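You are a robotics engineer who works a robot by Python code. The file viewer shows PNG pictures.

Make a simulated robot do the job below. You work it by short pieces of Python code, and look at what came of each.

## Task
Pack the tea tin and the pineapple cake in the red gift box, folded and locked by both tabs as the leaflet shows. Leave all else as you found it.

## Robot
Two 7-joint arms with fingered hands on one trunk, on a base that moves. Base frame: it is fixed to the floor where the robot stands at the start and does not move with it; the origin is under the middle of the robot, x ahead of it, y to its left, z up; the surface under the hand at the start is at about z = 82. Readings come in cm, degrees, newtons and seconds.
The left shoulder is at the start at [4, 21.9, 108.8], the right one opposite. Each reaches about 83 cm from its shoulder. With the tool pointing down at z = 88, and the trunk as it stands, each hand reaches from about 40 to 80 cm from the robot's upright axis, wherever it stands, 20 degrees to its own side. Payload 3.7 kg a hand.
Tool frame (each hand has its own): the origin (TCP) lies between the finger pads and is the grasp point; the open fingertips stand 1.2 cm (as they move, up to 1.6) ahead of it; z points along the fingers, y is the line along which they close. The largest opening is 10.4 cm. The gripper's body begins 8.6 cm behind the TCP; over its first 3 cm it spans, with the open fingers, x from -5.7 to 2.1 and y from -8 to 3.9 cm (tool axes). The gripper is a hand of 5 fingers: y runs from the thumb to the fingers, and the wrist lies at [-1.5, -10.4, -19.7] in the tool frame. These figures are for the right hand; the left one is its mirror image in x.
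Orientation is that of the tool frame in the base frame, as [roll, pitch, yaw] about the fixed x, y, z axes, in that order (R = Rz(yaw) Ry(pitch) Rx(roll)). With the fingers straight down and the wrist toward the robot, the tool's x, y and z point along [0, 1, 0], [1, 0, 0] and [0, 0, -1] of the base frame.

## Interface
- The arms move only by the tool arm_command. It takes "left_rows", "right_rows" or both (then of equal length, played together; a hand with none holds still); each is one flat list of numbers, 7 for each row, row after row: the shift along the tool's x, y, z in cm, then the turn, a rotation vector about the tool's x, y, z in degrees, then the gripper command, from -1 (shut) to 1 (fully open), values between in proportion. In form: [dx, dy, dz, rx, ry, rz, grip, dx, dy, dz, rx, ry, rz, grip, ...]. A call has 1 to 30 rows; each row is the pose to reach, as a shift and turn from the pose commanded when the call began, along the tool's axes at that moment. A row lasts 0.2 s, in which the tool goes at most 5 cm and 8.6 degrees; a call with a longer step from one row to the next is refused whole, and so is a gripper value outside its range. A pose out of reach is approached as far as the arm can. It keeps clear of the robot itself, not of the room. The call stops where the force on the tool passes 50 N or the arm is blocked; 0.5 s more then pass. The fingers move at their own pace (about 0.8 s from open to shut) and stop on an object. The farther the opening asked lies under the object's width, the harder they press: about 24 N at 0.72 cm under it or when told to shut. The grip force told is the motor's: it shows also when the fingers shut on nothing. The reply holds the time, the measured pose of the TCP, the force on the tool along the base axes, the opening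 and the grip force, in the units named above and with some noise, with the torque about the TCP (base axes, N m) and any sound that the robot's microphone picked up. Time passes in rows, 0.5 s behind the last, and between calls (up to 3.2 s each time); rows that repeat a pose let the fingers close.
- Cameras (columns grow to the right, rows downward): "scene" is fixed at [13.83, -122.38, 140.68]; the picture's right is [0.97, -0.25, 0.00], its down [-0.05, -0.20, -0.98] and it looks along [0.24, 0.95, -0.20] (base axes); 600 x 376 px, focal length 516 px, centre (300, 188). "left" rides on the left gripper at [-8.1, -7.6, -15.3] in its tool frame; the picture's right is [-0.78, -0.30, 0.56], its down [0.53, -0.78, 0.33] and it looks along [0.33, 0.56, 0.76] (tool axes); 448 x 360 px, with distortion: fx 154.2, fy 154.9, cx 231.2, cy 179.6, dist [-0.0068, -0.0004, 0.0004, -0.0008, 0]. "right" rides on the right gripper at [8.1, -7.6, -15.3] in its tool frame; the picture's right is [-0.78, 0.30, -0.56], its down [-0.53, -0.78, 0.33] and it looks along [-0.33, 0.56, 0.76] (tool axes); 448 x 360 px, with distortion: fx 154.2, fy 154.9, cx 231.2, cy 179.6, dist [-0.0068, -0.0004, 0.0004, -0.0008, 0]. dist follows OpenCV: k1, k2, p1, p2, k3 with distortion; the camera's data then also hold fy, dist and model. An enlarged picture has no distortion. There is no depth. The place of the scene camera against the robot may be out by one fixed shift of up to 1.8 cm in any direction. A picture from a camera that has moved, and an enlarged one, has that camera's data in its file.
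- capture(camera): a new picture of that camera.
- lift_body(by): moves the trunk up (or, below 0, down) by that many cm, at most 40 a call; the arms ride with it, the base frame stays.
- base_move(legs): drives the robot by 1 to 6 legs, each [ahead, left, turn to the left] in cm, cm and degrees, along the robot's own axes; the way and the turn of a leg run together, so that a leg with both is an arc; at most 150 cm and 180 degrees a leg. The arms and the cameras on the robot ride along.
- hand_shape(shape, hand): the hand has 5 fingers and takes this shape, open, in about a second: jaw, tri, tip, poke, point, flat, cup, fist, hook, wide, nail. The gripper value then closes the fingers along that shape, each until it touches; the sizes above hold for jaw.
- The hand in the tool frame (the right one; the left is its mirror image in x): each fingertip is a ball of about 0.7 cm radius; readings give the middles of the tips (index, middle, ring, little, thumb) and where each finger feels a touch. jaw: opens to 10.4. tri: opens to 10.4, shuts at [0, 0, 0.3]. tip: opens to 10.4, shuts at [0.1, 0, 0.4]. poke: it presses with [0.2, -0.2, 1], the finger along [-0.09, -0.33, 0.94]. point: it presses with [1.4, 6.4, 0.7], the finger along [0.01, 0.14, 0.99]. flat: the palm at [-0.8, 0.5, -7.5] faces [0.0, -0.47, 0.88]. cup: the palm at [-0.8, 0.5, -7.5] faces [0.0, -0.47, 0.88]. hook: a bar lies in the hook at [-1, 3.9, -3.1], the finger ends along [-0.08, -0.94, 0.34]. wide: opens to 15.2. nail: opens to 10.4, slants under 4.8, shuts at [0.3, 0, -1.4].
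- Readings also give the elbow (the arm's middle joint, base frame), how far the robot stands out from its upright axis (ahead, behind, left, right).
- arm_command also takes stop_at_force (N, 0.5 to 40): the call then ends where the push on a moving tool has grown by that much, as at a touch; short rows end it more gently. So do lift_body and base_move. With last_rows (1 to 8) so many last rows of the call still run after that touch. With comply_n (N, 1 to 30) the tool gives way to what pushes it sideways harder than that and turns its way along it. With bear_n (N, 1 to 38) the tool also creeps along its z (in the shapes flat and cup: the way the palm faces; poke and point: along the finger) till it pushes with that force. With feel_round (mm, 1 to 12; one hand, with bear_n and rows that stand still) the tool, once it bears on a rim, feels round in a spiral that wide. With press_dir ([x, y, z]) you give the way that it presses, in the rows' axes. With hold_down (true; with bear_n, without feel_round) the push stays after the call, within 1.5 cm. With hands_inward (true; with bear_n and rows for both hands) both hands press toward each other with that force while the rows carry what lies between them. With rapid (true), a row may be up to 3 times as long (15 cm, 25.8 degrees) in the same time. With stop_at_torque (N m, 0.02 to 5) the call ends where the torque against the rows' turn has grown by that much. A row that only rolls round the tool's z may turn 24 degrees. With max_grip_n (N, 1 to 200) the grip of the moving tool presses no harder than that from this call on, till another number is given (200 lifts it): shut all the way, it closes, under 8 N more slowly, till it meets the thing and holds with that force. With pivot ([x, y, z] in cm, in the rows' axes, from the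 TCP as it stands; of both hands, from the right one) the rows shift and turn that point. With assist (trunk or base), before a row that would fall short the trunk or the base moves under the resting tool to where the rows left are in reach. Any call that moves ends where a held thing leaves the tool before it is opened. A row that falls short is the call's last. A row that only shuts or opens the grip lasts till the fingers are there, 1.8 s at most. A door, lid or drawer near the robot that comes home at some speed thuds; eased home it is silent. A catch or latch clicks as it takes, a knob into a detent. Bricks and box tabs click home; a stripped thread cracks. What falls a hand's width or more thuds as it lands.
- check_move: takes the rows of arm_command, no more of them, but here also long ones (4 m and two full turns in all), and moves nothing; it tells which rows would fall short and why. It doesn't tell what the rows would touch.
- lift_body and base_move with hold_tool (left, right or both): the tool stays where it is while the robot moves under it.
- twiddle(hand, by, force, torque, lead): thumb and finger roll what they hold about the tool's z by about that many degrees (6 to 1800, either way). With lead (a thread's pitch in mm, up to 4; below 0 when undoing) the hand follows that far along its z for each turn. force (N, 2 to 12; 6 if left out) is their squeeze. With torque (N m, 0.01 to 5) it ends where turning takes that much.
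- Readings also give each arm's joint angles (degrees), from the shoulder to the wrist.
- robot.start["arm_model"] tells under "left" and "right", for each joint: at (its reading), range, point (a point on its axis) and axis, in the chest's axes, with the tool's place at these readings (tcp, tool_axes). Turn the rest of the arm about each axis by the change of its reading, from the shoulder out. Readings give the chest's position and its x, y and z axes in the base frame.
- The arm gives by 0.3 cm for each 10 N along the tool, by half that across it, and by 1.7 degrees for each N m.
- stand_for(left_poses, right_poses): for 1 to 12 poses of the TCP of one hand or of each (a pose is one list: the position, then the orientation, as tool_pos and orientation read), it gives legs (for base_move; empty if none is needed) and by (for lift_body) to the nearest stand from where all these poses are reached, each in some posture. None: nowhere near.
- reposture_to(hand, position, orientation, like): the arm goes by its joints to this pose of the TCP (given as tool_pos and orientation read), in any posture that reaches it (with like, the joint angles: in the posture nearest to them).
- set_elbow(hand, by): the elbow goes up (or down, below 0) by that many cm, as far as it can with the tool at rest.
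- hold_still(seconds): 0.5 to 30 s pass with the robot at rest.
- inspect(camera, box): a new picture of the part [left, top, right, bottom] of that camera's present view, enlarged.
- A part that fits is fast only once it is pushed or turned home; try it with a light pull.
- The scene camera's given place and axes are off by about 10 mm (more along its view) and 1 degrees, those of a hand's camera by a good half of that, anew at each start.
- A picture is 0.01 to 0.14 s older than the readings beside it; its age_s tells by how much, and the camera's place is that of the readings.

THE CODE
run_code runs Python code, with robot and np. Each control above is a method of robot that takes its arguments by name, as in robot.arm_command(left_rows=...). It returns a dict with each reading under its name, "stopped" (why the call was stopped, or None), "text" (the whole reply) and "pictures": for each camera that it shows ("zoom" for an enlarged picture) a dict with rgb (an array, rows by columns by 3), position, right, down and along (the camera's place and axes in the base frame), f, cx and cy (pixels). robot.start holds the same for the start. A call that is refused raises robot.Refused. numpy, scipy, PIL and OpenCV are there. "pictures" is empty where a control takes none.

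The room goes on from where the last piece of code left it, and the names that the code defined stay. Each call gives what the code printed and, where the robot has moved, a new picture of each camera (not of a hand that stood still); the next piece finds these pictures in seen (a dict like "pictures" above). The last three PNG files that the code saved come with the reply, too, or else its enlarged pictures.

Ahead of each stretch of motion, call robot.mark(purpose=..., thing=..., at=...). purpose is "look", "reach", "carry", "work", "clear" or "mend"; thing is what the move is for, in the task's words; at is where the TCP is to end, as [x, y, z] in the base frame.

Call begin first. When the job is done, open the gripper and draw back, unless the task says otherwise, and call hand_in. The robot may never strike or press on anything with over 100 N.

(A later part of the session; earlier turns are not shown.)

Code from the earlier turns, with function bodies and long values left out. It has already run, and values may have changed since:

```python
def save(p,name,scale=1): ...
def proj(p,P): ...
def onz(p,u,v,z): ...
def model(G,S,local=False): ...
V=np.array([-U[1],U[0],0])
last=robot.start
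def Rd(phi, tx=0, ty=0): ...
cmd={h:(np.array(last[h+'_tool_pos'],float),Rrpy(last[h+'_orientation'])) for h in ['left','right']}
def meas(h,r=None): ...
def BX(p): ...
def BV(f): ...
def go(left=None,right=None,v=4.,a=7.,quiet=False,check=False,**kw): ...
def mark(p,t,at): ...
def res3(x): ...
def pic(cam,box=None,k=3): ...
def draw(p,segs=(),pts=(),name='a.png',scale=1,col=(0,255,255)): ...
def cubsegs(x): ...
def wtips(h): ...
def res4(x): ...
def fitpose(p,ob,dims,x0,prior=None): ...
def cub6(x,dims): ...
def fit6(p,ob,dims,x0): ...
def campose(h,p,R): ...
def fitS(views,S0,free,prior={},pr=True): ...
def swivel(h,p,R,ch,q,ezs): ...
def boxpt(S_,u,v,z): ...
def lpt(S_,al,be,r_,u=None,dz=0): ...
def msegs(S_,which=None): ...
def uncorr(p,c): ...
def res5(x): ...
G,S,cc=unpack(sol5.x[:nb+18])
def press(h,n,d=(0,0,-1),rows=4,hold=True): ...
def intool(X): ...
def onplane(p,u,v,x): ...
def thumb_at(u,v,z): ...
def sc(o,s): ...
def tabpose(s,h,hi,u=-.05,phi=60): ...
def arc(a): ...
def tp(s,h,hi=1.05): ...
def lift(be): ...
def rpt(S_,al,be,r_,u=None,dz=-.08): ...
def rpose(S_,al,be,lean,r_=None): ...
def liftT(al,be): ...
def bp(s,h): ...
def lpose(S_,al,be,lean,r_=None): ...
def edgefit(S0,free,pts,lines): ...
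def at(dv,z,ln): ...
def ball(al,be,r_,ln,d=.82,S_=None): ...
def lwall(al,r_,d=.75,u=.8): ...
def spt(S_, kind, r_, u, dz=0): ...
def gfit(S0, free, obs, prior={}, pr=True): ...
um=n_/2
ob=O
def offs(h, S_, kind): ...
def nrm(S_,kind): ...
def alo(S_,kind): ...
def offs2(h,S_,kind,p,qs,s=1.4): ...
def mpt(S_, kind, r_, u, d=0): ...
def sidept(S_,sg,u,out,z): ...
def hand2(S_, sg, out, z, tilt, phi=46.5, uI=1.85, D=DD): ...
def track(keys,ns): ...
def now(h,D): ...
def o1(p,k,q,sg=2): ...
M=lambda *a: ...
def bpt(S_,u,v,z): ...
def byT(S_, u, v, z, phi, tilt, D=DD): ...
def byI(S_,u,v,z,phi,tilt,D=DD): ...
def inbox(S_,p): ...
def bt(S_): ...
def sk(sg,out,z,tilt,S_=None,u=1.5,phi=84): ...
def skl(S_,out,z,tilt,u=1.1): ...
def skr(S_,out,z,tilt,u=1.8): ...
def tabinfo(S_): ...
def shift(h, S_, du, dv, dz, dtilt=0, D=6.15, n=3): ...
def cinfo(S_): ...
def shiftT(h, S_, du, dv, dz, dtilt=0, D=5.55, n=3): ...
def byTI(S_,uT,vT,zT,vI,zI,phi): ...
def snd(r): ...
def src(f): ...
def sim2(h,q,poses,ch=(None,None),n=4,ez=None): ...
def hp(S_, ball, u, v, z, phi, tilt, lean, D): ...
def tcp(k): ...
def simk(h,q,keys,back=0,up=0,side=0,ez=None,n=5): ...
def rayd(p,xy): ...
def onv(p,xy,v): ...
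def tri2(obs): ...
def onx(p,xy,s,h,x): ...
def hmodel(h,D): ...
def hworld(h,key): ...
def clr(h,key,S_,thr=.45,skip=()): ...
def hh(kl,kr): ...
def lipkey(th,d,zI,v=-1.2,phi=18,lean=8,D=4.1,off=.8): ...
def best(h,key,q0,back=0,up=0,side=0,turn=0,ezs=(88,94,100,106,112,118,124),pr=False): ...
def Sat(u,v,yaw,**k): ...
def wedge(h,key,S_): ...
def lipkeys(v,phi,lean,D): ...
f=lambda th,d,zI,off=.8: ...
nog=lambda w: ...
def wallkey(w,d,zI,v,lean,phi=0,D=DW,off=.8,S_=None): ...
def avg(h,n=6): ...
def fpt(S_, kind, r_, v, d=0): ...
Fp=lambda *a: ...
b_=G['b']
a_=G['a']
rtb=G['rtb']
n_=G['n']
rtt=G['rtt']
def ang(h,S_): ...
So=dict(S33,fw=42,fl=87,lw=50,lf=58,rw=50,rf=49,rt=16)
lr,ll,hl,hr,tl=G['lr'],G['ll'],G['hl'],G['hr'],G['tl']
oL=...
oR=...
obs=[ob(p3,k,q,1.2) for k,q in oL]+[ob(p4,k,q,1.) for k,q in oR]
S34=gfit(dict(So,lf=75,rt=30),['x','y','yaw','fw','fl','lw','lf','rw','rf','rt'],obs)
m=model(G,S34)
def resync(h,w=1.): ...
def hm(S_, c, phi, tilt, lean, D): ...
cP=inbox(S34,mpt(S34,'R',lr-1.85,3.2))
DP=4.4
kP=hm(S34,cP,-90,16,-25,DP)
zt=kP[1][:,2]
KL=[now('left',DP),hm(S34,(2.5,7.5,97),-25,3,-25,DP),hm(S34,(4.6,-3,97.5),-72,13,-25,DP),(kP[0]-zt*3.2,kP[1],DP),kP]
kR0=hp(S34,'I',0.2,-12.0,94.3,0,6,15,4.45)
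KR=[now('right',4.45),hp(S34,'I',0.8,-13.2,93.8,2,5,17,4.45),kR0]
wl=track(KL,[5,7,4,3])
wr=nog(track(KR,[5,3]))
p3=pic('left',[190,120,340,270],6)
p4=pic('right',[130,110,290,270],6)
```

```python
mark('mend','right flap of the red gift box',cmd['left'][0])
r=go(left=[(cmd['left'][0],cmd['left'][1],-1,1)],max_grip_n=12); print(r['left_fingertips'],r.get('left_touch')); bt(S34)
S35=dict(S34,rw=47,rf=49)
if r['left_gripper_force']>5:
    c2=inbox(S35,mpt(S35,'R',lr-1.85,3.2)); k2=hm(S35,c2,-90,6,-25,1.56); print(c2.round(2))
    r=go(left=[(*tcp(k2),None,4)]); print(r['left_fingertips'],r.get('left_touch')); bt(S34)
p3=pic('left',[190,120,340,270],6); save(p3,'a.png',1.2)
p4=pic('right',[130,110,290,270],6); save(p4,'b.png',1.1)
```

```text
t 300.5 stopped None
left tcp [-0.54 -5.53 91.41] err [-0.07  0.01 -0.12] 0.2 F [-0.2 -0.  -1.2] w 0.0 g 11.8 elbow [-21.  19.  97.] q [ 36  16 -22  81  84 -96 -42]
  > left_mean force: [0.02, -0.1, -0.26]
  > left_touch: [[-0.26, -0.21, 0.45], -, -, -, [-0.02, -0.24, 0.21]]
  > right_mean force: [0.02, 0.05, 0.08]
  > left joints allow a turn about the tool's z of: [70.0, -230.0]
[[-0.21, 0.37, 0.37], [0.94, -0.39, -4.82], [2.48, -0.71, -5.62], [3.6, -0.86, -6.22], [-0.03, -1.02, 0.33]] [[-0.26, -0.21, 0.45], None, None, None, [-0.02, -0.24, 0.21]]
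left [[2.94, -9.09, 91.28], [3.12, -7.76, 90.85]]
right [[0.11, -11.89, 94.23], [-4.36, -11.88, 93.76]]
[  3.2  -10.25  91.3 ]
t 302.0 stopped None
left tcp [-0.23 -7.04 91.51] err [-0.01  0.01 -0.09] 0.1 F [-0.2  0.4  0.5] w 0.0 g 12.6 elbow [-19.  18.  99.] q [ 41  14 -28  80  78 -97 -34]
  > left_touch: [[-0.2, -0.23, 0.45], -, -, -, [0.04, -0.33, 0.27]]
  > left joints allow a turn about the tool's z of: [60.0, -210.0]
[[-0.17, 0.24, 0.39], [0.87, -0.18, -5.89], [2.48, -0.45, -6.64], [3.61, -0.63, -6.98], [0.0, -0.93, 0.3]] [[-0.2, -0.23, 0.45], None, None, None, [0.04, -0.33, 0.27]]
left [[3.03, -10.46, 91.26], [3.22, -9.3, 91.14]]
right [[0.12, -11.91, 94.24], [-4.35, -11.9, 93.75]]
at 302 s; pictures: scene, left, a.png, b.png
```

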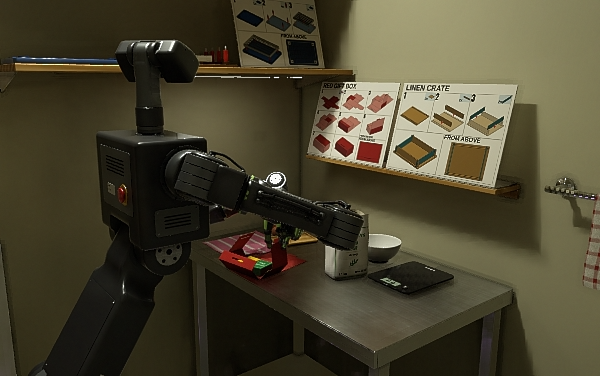

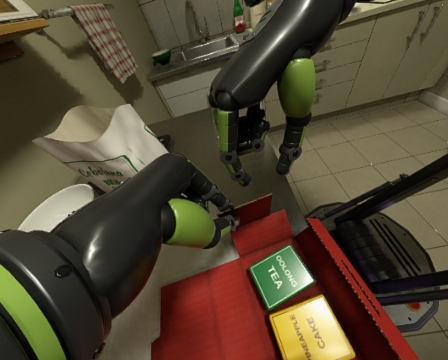

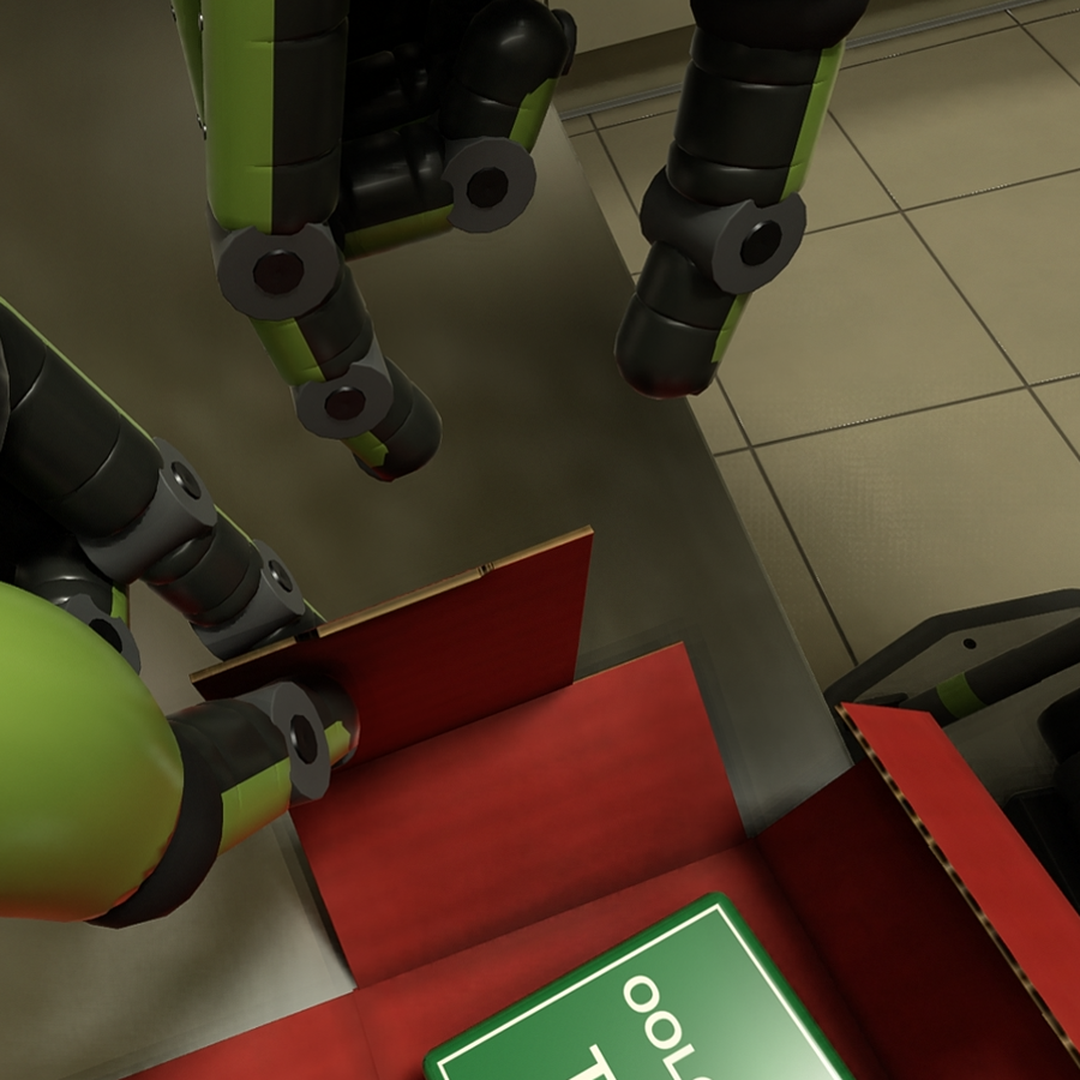

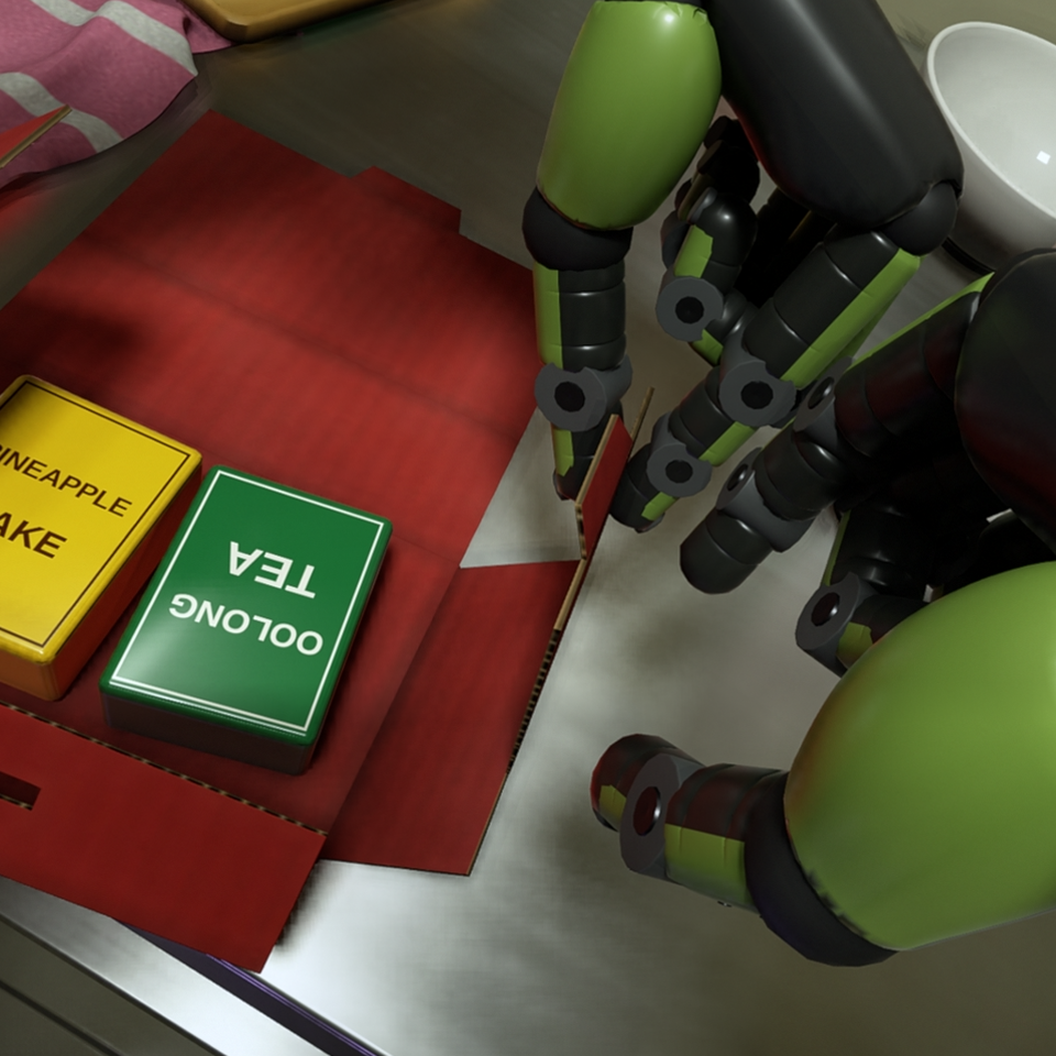

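```python
oL=[(M('R',lr,a_,0),(190,678)),(M('R',lr,-a_+n_,0),(592,529)),(M('R',0,-a_+n_,.08),(573,684)),(M('RW',hr,-a_,0),(683,642)),(M('RT',tl,um+rtt,0),(319,633)),(M('RT',tl,um-rtt,0),(479,571)),(M('RW',0,a_,.08),(357,989)),(M('RW',0,-a_,.08),(749,839))]
oR=[(M('R',lr,a_,0),(653,388)),(M('R',lr,-a_+n_,0),(557,630)),(M('RW',hr,-a_,0),(469,874)),(M('RT',tl,um+rtt,0),(613,415)),(M('RT',tl,um-rtt,0),(578,502)),(M('R',lr,um-rtb,0),(584,559)),(Fp('Lid',G['lid'],b_,.08),(212,110)),(M('RW',0,a_,.08),(460,568))]
S36=gfit(S35,['x','y','yaw','rw','rf','rt'],[ob(p3,k,q,1.2) for k,q in oL]+[ob(p4,k,q,1.1) for k,q in oR])
Hh=inbox(S36,mpt(S36,'R',lr,um)); print('hinge',Hh.round(2),'tip',inbox(S36,mpt(S36,'RT',tl,um)).round(2)); bt(S36)
# where each camera sees the right index ball, against the readings
print('R idx seen by L cam',proj(p3,wtips('right')[0])*1.2,' by R cam',proj(p4,wtips('right')[0])*1.1)
X,e=tri2([(p3,(396,432),1.2),(p4,(717,556),1.1)]); print('tri',inbox(S36,X).round(2),e)
X,e=tri2([(p3,(592,529),1.2),(p4,(557,630),1.1)]); print('front corner',inbox(S36,X).round(2),e)
X,e=tri2([(p3,(479,571),1.2),(p4,(578,502),1.1)]); print('tab tip front',inbox(S36,X).round(2),e)
```

```text
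x=37.33 y=32.13 yaw=33.03 rw=46.88 rf=51.09 rt=24.73 | centre [-5.03  2.46 82.2 ] turn 9.5 [3.6, -3.8, -1.3, -1.2, -0.2, -0.5, -1.9, -1.3, 0.5, -1.8, -1.7, 0.8, 1.8, -3.0, -1.6, 0.6, -1.8, 0.5, -0.9, -2.0, -1.9, -3.3, 0.1, 0.4, -1.1, 1.0, -0.5, -1.0, -0.1, -0.0, -3.2, -2.2]
hinge [ 1.23 -9.8  93.1 ] tip [ 1.23 -9.18 94.07]
left [[2.86, -10.43, 91.26], [3.04, -9.26, 91.14]]
right [[-0.04, -11.89, 94.24], [-4.51, -11.89, 93.75]]
R idx seen by L cam [[416.3495129  429.28084867]]  by R cam [[704.92416392 563.62305464]]
tri [  0.27 -12.08  94.15] [0.04, 0.04]
front corner [-2.03 -9.83 93.01] [0.03, 0.03]
tab tip front [ 1.000e-02 -9.170e+00  9.415e+01] [0.03, 0.03]
at 302 s; pictures: none, as the robot has not moved
```

```python
Hv,Hz=-9.82+.08,93.08+.04
def tk(dv,dz,lean=10,tilt=0): return hp(S36,'I',0.7,Hv+dv,Hz+dz,0,tilt,lean,4.45)
KR=[now('right',4.45),tk(-.9,1.0,13,3),tk(-.28,1.04,12,1),tk(.37,1.0,11),tk(.82,.68),tk(1.06,.18),tk(1.03,-.4)]
kl=now('left',1.3)
for k,th in zip(KR[1:],(25,25,60,90,120,150)): print(clr('right',k,dict(S36,rt=th)),'|',hh(kl,k))
wr=nog(track(KR,[2,2,2,2,2,2])); go(right=wr,check=True)
mark('mend','crease the side tab of the red gift box',wr[-1][0])
r=go(right=wr); bt(S36); print(r.get('right_touch'),BV(r['left_ft_force']).round(1),r['left_gripper_force'])
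p3=pic('left',[200,150,300,250],6); save(p3,'a.png',1.6)
p4=pic('right',[190,140,290,240],6); save(p4,'b.png',1.6)
```

```text
| idx1-idx0 1.7
RF:idx0=0.23 | idx2-mid1 1.8
RF:idx0=0.27 | idx2-mid1 2.0
RF:idx0=0.32 | thb0-idx0 1.8
RF:idx0=0.37 | thb0-idx0 1.5
RF:idx0=0.20 | thb0-idx0 1.3
12 rows every row is in reach
right fingertips at the last pose, as now bent (base frame): [[42.6, 25.3, 92.7], [41.3, 22.5, 97.5], [42.0, 20.8, 98.0], [42.6, 19.7, 98.5], [38.8, 22.8, 92.7]]
t 305.1 stopped None
right tcp [-5.14 -6.44 93.03] err [-0.07  0.   -0.01] 0.1 F [-0.4  0.6  0.4] w 2.97 g 0.1 elbow [-12. -42. 110.] q [  68   21  -87  122 -148   87  -88]
  > left_touch: [[-0.22, -0.22, 0.38], -, -, -, [-0.08, -0.34, 0.2]]
  > right_touch: [[-0.58, 2.15, 0.37], -, -, -, -]
  > right joints allow a turn about the tool's z of: [290.0, -60.0]
left [[2.89, -10.39, 91.27], [3.17, -9.36, 91.23]]
right [[0.6, -8.68, 92.66], [-3.89, -8.67, 92.67]]
[[-0.58, 2.15, 0.37], None, None, None, None] [-0.4 -0.5  0.2] 11.9
at 305 s; pictures: scene, right, a.png, b.png
```

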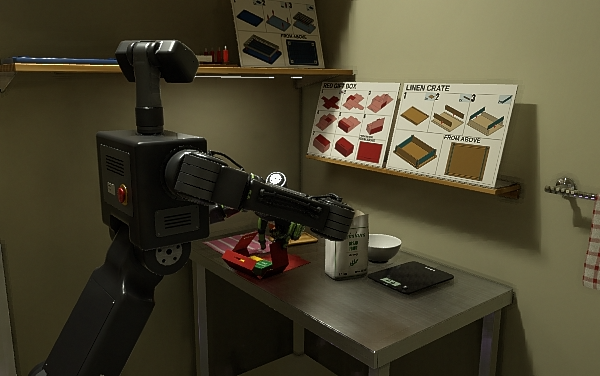

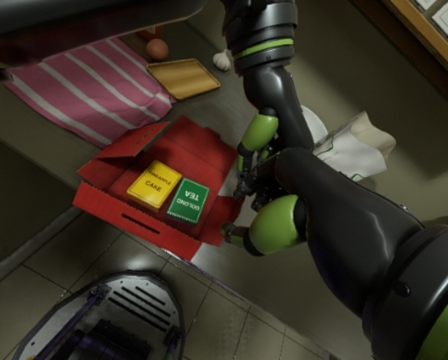

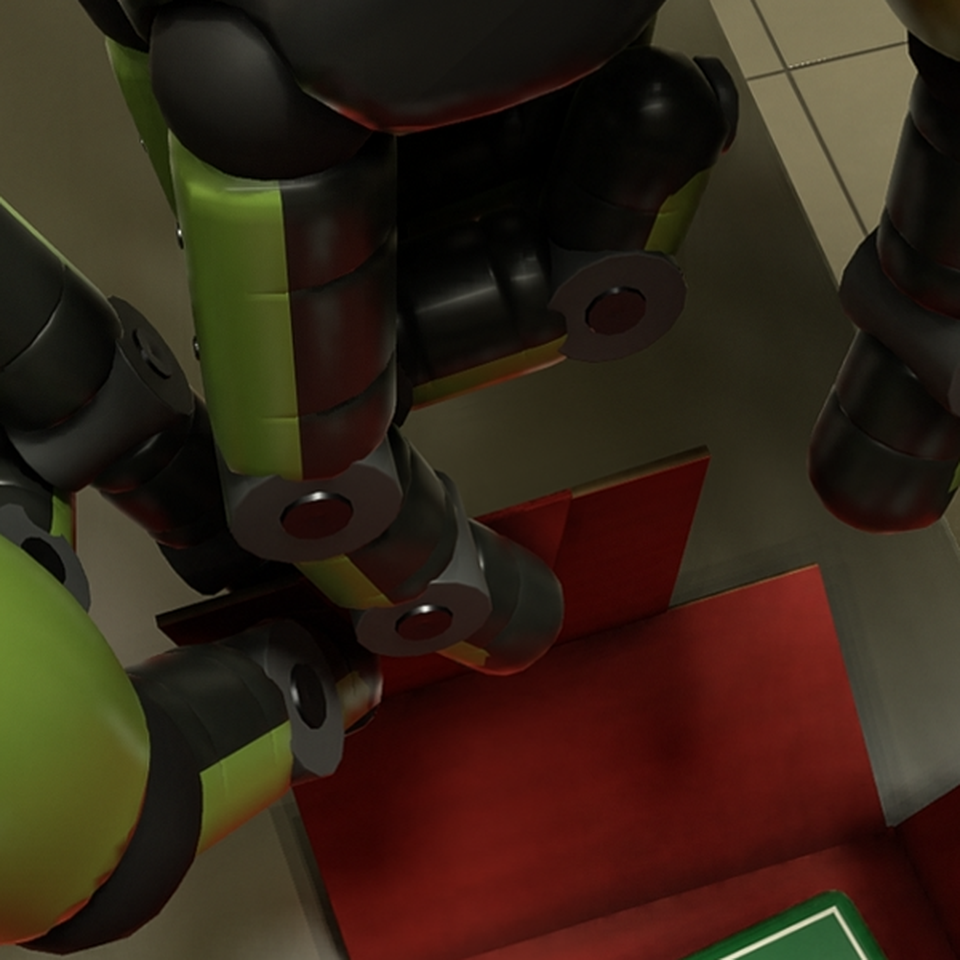

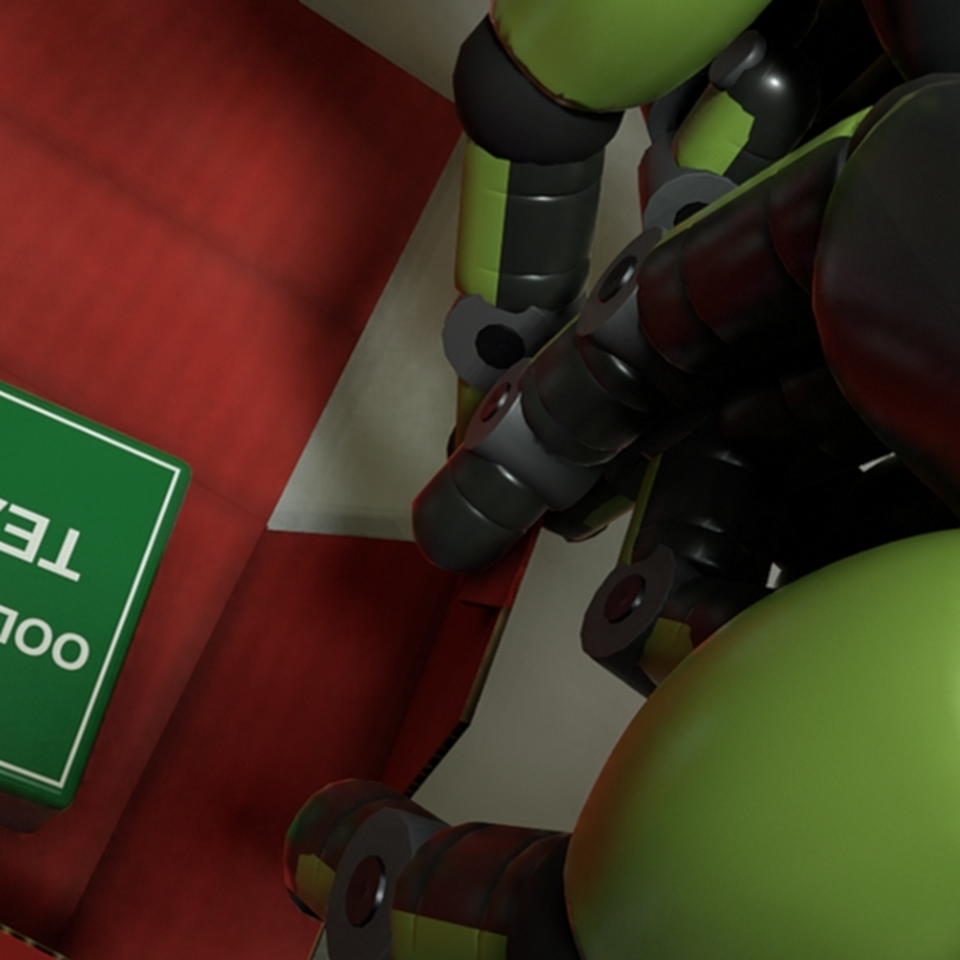

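```python
KR=[now('right',4.45),tk(1.12,.15),tk(1.0,.65),tk(.6,1.3),tk(-1.0,1.5,12),tk(-2.6,.6,14)]
wr=nog(track(KR,[2,2,2,1,2]))
mark('clear','side tab of the red gift box',wr[-1][0])
r=go(right=wr)
p3=pic('left',[200,150,300,250],6); save(p3,'a.png',1.6)
p4=pic('right',[165,140,265,240],6); save(p4,'b.png',1.6)
```

```text
t 307.8 stopped None
right tcp [-4.44 -9.94 93.95] err [ 0.03  0.1  -0.09] 0.1 F [-0.1  0.6  0.5] w 2.69 g 0.1 elbow [-14. -47. 111.] q [  67   31  -84  126 -146   80  -90]
  > left_touch: [[-0.21, -0.27, 0.41], -, -, -, [-0.06, -0.42, 0.16]]
  > right joints allow a turn about the tool's z of: [290.0, -60.0]
at 308 s; pictures: scene, right, a.png, b.png
```

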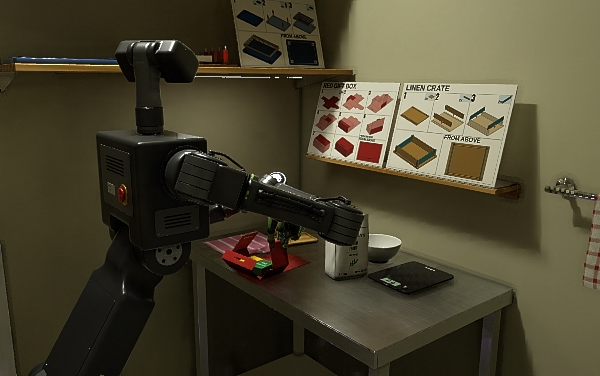

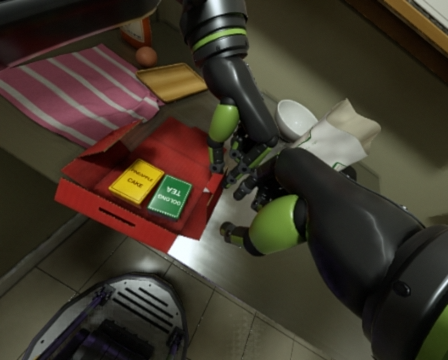

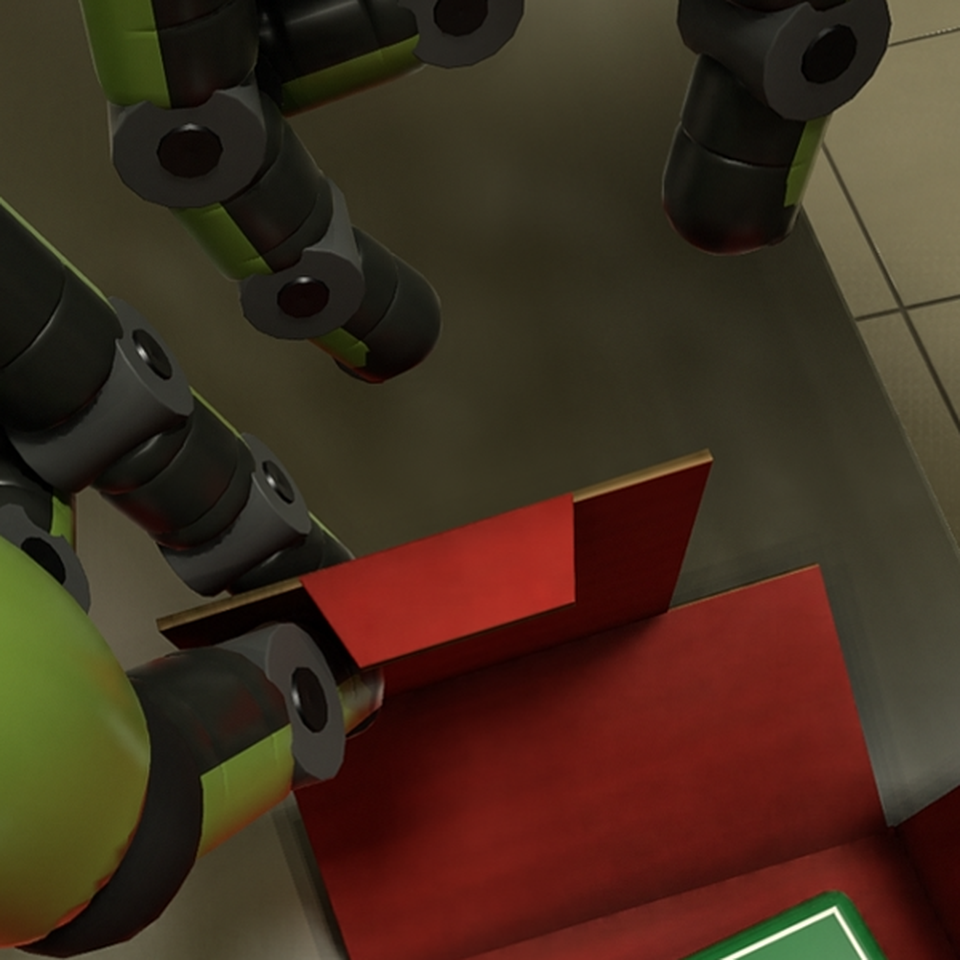

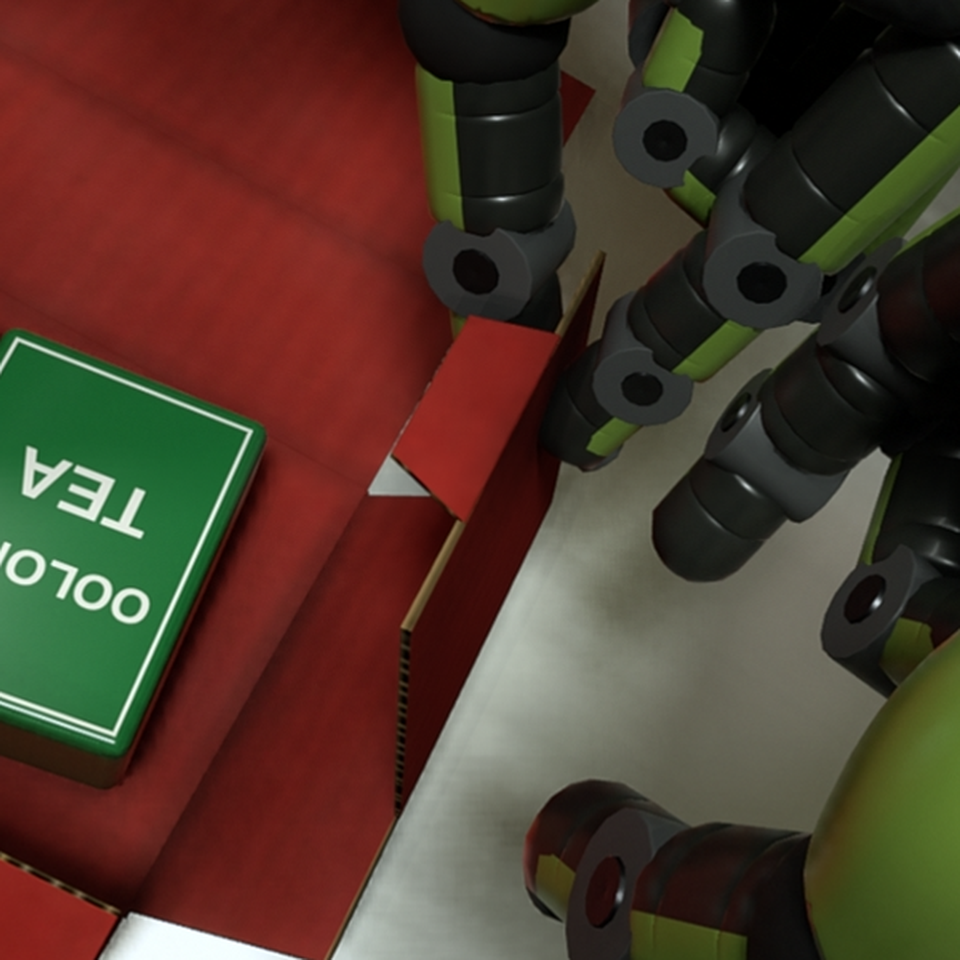

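```python
oL=[(M('R',lr,a_,0),(158,624)),(M('R',lr,-a_+n_,0),(711,455)),(M('R',0,-a_+n_,.08),(668,612)),(M('RW',hr,-a_,0),(819,566)),(M('RT',tl,um+rtt,-.08),(361,668)),(M('RT',tl,um-rtt,-.08),(575,601)),(M('RT',0,um+rtb,-.08),(300,579)),(M('RT',0,um-rtb,-.08),(574,494)),(M('RW',0,-a_,.08),(890,826))]
oR=[(M('R',lr,a_,0),(603,252)),(M('R',lr,-a_+n_,0),(406,629)),(M('RT',tl,um+rtt,-.08),(470,315)),(M('RT',tl,um-rtt,-.08),(393,454)),(M('RT',0,um+rtb,-.08),(557,336)),(M('RT',0,um-rtb,-.08),(461,520)),(M('RW',0,a_,.08),(368,495))]
S37=gfit(dict(S36,rt=85),['x','y','yaw','rw','rf','rt'],[ob(p3,k,q,1.6) for k,q in oL]+[ob(p4,k,q,1.6) for k,q in oR])
# final two-contact holds: thumb on the wall, index on the flap
Sf=dict(S37,lw=90,lf=90,rw=90,rf=90)
def side2(S_,sd,wa,fa,D,uT,phi,dw=3.5,lean=0):
    # thumb dw up the wall, index on the flap at distance D from it
    K='L' if sd=='left' else 'R'; S2=dict(S_); S2.update({K.lower()+'w':wa,K.lower()+'f':fa})
    T=inbox(S2,mpt(S2,K+'W',dw,uT,-.8))
    for r_ in np.arange(.5,9,.02):
        I=inbox(S2,mpt(S2,K,r_,0,-.8)); dh=abs(I[1]-T[1])/abs(np.sin(np.radians(phi)))
        if np.hypot(dh,I[2]-T[2])>=D: break
    t=np.degrees(np.arctan2(I[2]-T[2],dh)); return hp(S_,'T',*T,phi,t,lean,D),round(r_,2),round(t),S2
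qL=np.array(last['left_joint angles']); qR=np.array(last['right_joint angles'])
for phi in (35,45,55):
  for lean in (0,-12,12):
    for fa in (62,90):
        k,r_,t,S2=side2(Sf,'right',90,fa,6.2,-1.6,phi,dw=4.0,lean=lean); print(phi,lean,fa,r_,t,inbox(Sf,k[0]).round(1),best('right',k,np.array([66,30,-86,112,-135,50,-130.]),ezs=(104,110,116)),clr('right',k,S2,.25))
```

```text
x=38.08 y=32.20 yaw=29.00 rw=49.48 rf=54.04 rt=86.27 | centre [-4.31  2.23 82.2 ] turn 5.5 [2.4, -3.6, -0.1, -0.3, -0.3, -0.4, -1.3, -1.5, -0.6, -3.0, -1.9, -0.8, -0.1, -2.6, -1.1, -0.5, -2.0, 1.8, -3.9, 1.9, -4.4, -2.0, -2.3, 2.6, -2.8, 0.0, -2.5, -0.7, -3.2, -1.9, -3.3, -0.6]
35 0 62 3.08 28 [ 2.9 -5.3 89. ] None RW:thb0=0.01 RF:idx0=-0.05
35 0 90 2.66 14 [ 3.3 -5.  87.7] None RW:thb0=0.00 RF:idx0=-0.06 RF:thb0=0.21
35 -12 62 3.08 28 [ 2.9 -5.3 89. ] None RW:thb0=0.00 RF:idx0=-0.04 RF:thb0=0.21
35 -12 90 2.66 14 [ 3.3 -5.  87.7] None RW:thb0=-0.00 RF:idx0=-0.06 RF:thb0=0.12
35 12 62 3.08 28 [ 2.9 -5.3 89. ] (1, [25, 28, -59, 115, -163, 38, -147], [-27, -46, 95], [-13, -21, 100]) RW:thb0=0.01 RF:idx0=-0.05
35 12 90 2.66 14 [ 3.3 -5.  87.7] (9, [53, 30, -83, 112, -155, 45, -125], [-17, -47, 104], [-11, -18, 103]) RW:thb0=0.01 RF:idx0=-0.06
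45 0 62 3.76 31 [ 2.2 -4.7 89.3] (1, [17, 24, -51, 116, -163, 38, -168], [-30, -44, 93], [-15, -20, 99]) RW:thb0=0.01 RF:idx0=-0.05
45 0 90 3.46 14 [ 2.7 -4.2 87.7] (6, [54, 28, -85, 113, -158, 50, -135], [-16, -46, 104], [-12, -17, 104]) RW:thb0=0.00 RF:idx0=-0.06 RF:thb0=0.23
45 -12 62 3.76 31 [ 2.2 -4.7 89.3] None RW:thb0=0.00 RF:idx0=-0.04
45 -12 90 3.46 14 [ 2.7 -4.2 87.7] None RW:thb0=-0.00 RF:idx0=-0.06 RF:thb0=0.18
45 12 62 3.76 31 [ 2.2 -4.7 89.3] (1, [43, 36, -79, 111, -163, 21, -134], [-21, -50, 102], [-11, -22, 99]) RW:thb0=0.01 RF:idx0=-0.05
45 12 90 3.46 14 [ 2.7 -4.2 87.7] (24, [53, 31, -81, 109, -140, 39, -145], [-17, -47, 104], [-8, -19, 103]) RW:thb0=0.01 RF:idx0=-0.06
55 0 62 4.3 34 [ 1.4 -4.2 89.6] (1, [38, 35, -74, 113, -163, 22, -150], [-23, -49, 100], [-12, -22, 99]) RW:thb0=0.01 RF:idx0=-0.05
55 0 90 4.12 15 [ 1.9 -3.5 87.7] (19, [53, 29, -82, 111, -145, 44, -152], [-17, -46, 104], [-10, -18, 104]) RW:thb0=0.00 RF:idx0=-0.05
55 -12 62 4.3 34 [ 1.4 -4.2 89.6] None RW:thb0=0.01 RF:idx0=-0.05
55 -12 90 4.12 15 [ 1.9 -3.5 87.7] (1, [49, 26, -81, 115, -163, 55, -149], [-18, -44, 102], [-13, -15, 104]) RW:thb0=0.00 RF:idx0=-0.05 RF:thb0=0.21
55 12 62 4.3 34 [ 1.4 -4.2 89.6] (1, [50, 37, -85, 106, -125, 8, -171], [-20, -50, 104], [-9, -24, 98]) RW:thb0=0.02 RF:idx0=-0.06
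55 12 90 4.12 15 [ 1.9 -3.5 87.7] (25, [82, 27, -115, 104, -139, 15, -126], [-11, -45, 116], [-6, -19, 103]) RW:thb0=0.01 RF:idx0=-0.05
at 308 s; pictures: none, as the robot has not moved
```

```python
S38=dict(S36,rw=50,rf=56,rt=86,yaw=(S36['yaw']+S37['yaw'])/2,x=(S36['x']+S37['x'])/2,y=(S36['y']+S37['y'])/2)
DL=5.55; DR=5.75; phR=54; leR=9
kl0=now('left',DL); zt=kl0[1][:,2]
KL=[kl0,(kl0[0]-zt*.3,kl0[1],DL),(kl0[0]-zt*4.5+V*.8,kl0[1],DL),hp(S38,'I',2.5,3,96.3,-82,14,-12,DL),hp(S38,'I',0.6,8.3,94,-77,24,-3,DL),hp(S38,'I',0.2,9.0,90.9,-75,29,0,DL)]
KR=[now('right',DR),hp(S38,'I',0.3,-13,93.2,12,3,13,DR),hp(S38,'I',1.7,-11.9,90.3,phR,17,leR,DR)]
wl=track(KL,[2,2,4,3,2]); wr=track(KR,[3,8])
def chk(wl,wr,S_,DL,DR,thr=.6):
    for i in range(max(len(wl),len(wr))):
        w=wl[min(i,len(wl)-1)]; w2=wr[min(i,len(wr)-1)]
        kl=(w[0]+w[1]@np.array([0,DL/2,.33]),w[1],DL); kr=(w2[0]+w2[1]@np.array([0,DR/2,.33]),w2[1],DR)
        print(i,clr('left',kl,S_,thr),'|',clr('right',kr,S_,thr),'|',hh(kl,kr))
chk(wl,wr,S38,DL,DR)
simk('left',qL,KL[2:]); simk('right',qR,KR[1:]); go(left=wl,right=wr,check=True)
```

```text
0  |  | idx1-idx0 1.1
1  |  | idx1-idx0 1.4
2  |  | idx0-idx0 2.1
3  |  | idx0-idx1 2.6
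4  |  | idx0-idx1 4.4
5  |  | idx0-idx1 7.2
6  |  | idx0-idx1 10.5
7  |  | idx0-idx1 13.9
8  |  | idx0-idx1 15.5
9  |  | idx0-idx1 17.2
10  |  | idx0-idx0 18.8
11  |  | idx0-idx0 19.1
12  |  | idx0-idx0 19.5
0 [  46.   14.  -26.   78.   81. -101.  -33.] err 0.0 elbow [-16.  18. 101.] wrist [  9.   8. 112.]
1 [ 25.  34.  -6. 103.  90. -97. -41.] err 0.0 elbow [-27.  29.  98.] wrist [ -2.  24. 112.]
2 [  3.  35.  13. 109.  94. -87. -55.] err 0.0 elbow [-37.  30.  96.] wrist [-10.  30. 107.]
3 [ -5.  30.  17. 108.  94. -83. -65.] err 0.0 elbow [-40.  28.  94.] wrist [-12.  32. 102.]
0 [  67.   37.  -87.  129. -147.   71.  -99.] err 0.0 elbow [-16. -50. 111.] wrist [-14. -21. 112.]
1 [  82.   43. -112.  111. -117.   13. -158.] err 0.0 elbow [-16. -53. 117.] wrist [ -6. -28. 105.]
13 rows every row is in reach
left fingertips at the last pose, as now bent (base frame): [[31.5, 41.4, 89.5], [29.8, 44.5, 94.9], [30.6, 46.0, 95.4], [31.1, 47.2, 95.7], [30.9, 42.2, 89.2]]
right fingertips at the last pose, as now bent (base frame): [[45.2, 22.3, 90.1], [46.4, 18.2, 94.0], [48.1, 17.6, 94.4], [49.3, 17.3, 94.9], [44.8, 18.0, 88.8]]
at 308 s; pictures: scene
```

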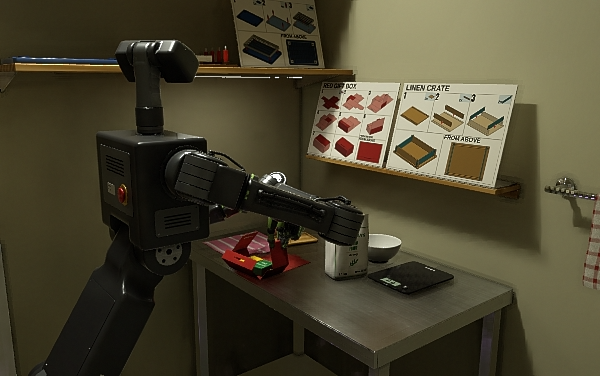

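```python
phR=50; leR=5
KR=[now('right',DR),hp(S38,'I',0.3,-13,93.2,12,3,12,DR),hp(S38,'I',1.9,-11.7,90.3,phR,14,leR,DR)]
wr=track(KR,[3,8])
mark('reach','side flaps of the red gift box',wl[-1][0])
r=go(left=wl,right=wr); bt(S38)
p3=pic('left',[200,110,400,290],4); draw(p3,msegs(S38),name='a.png',scale=1.35)
p4=pic('right',[50,100,270,300],4); draw(p4,msegs(S38),name='b.png',scale=1.25)
```

```text
t 311.4 stopped None
left tcp [-6.44 13.8  89.86] err [0.2  0.12 0.02] 0.2 F [0.2 0.1 0.6] w 4.17 g 0.1 elbow [-41.  29.  95.] q [ -5  33  15 108  96 -80 -65]
right tcp [ -2.81 -11.31  89.89] err [-0.05  0.13 -0.03] 0.5 F [ 0.2 -0.4  0.5] w 4.04 g 0.0 elbow [-17. -53. 114.] q [  74   43 -100  116 -135   28 -143]
  > left joints allow a turn about the tool's z of: [150.0, -130.0]
  > right joints allow a turn about the tool's z of: [360.0, -10.0]
left [[0.44, 8.94, 90.95], [-0.81, 13.94, 88.22]]
right [[1.85, -11.59, 90.15], [-1.81, -15.92, 88.86]]
at 311 s; pictures: scene, right, left, a.png, b.png
```

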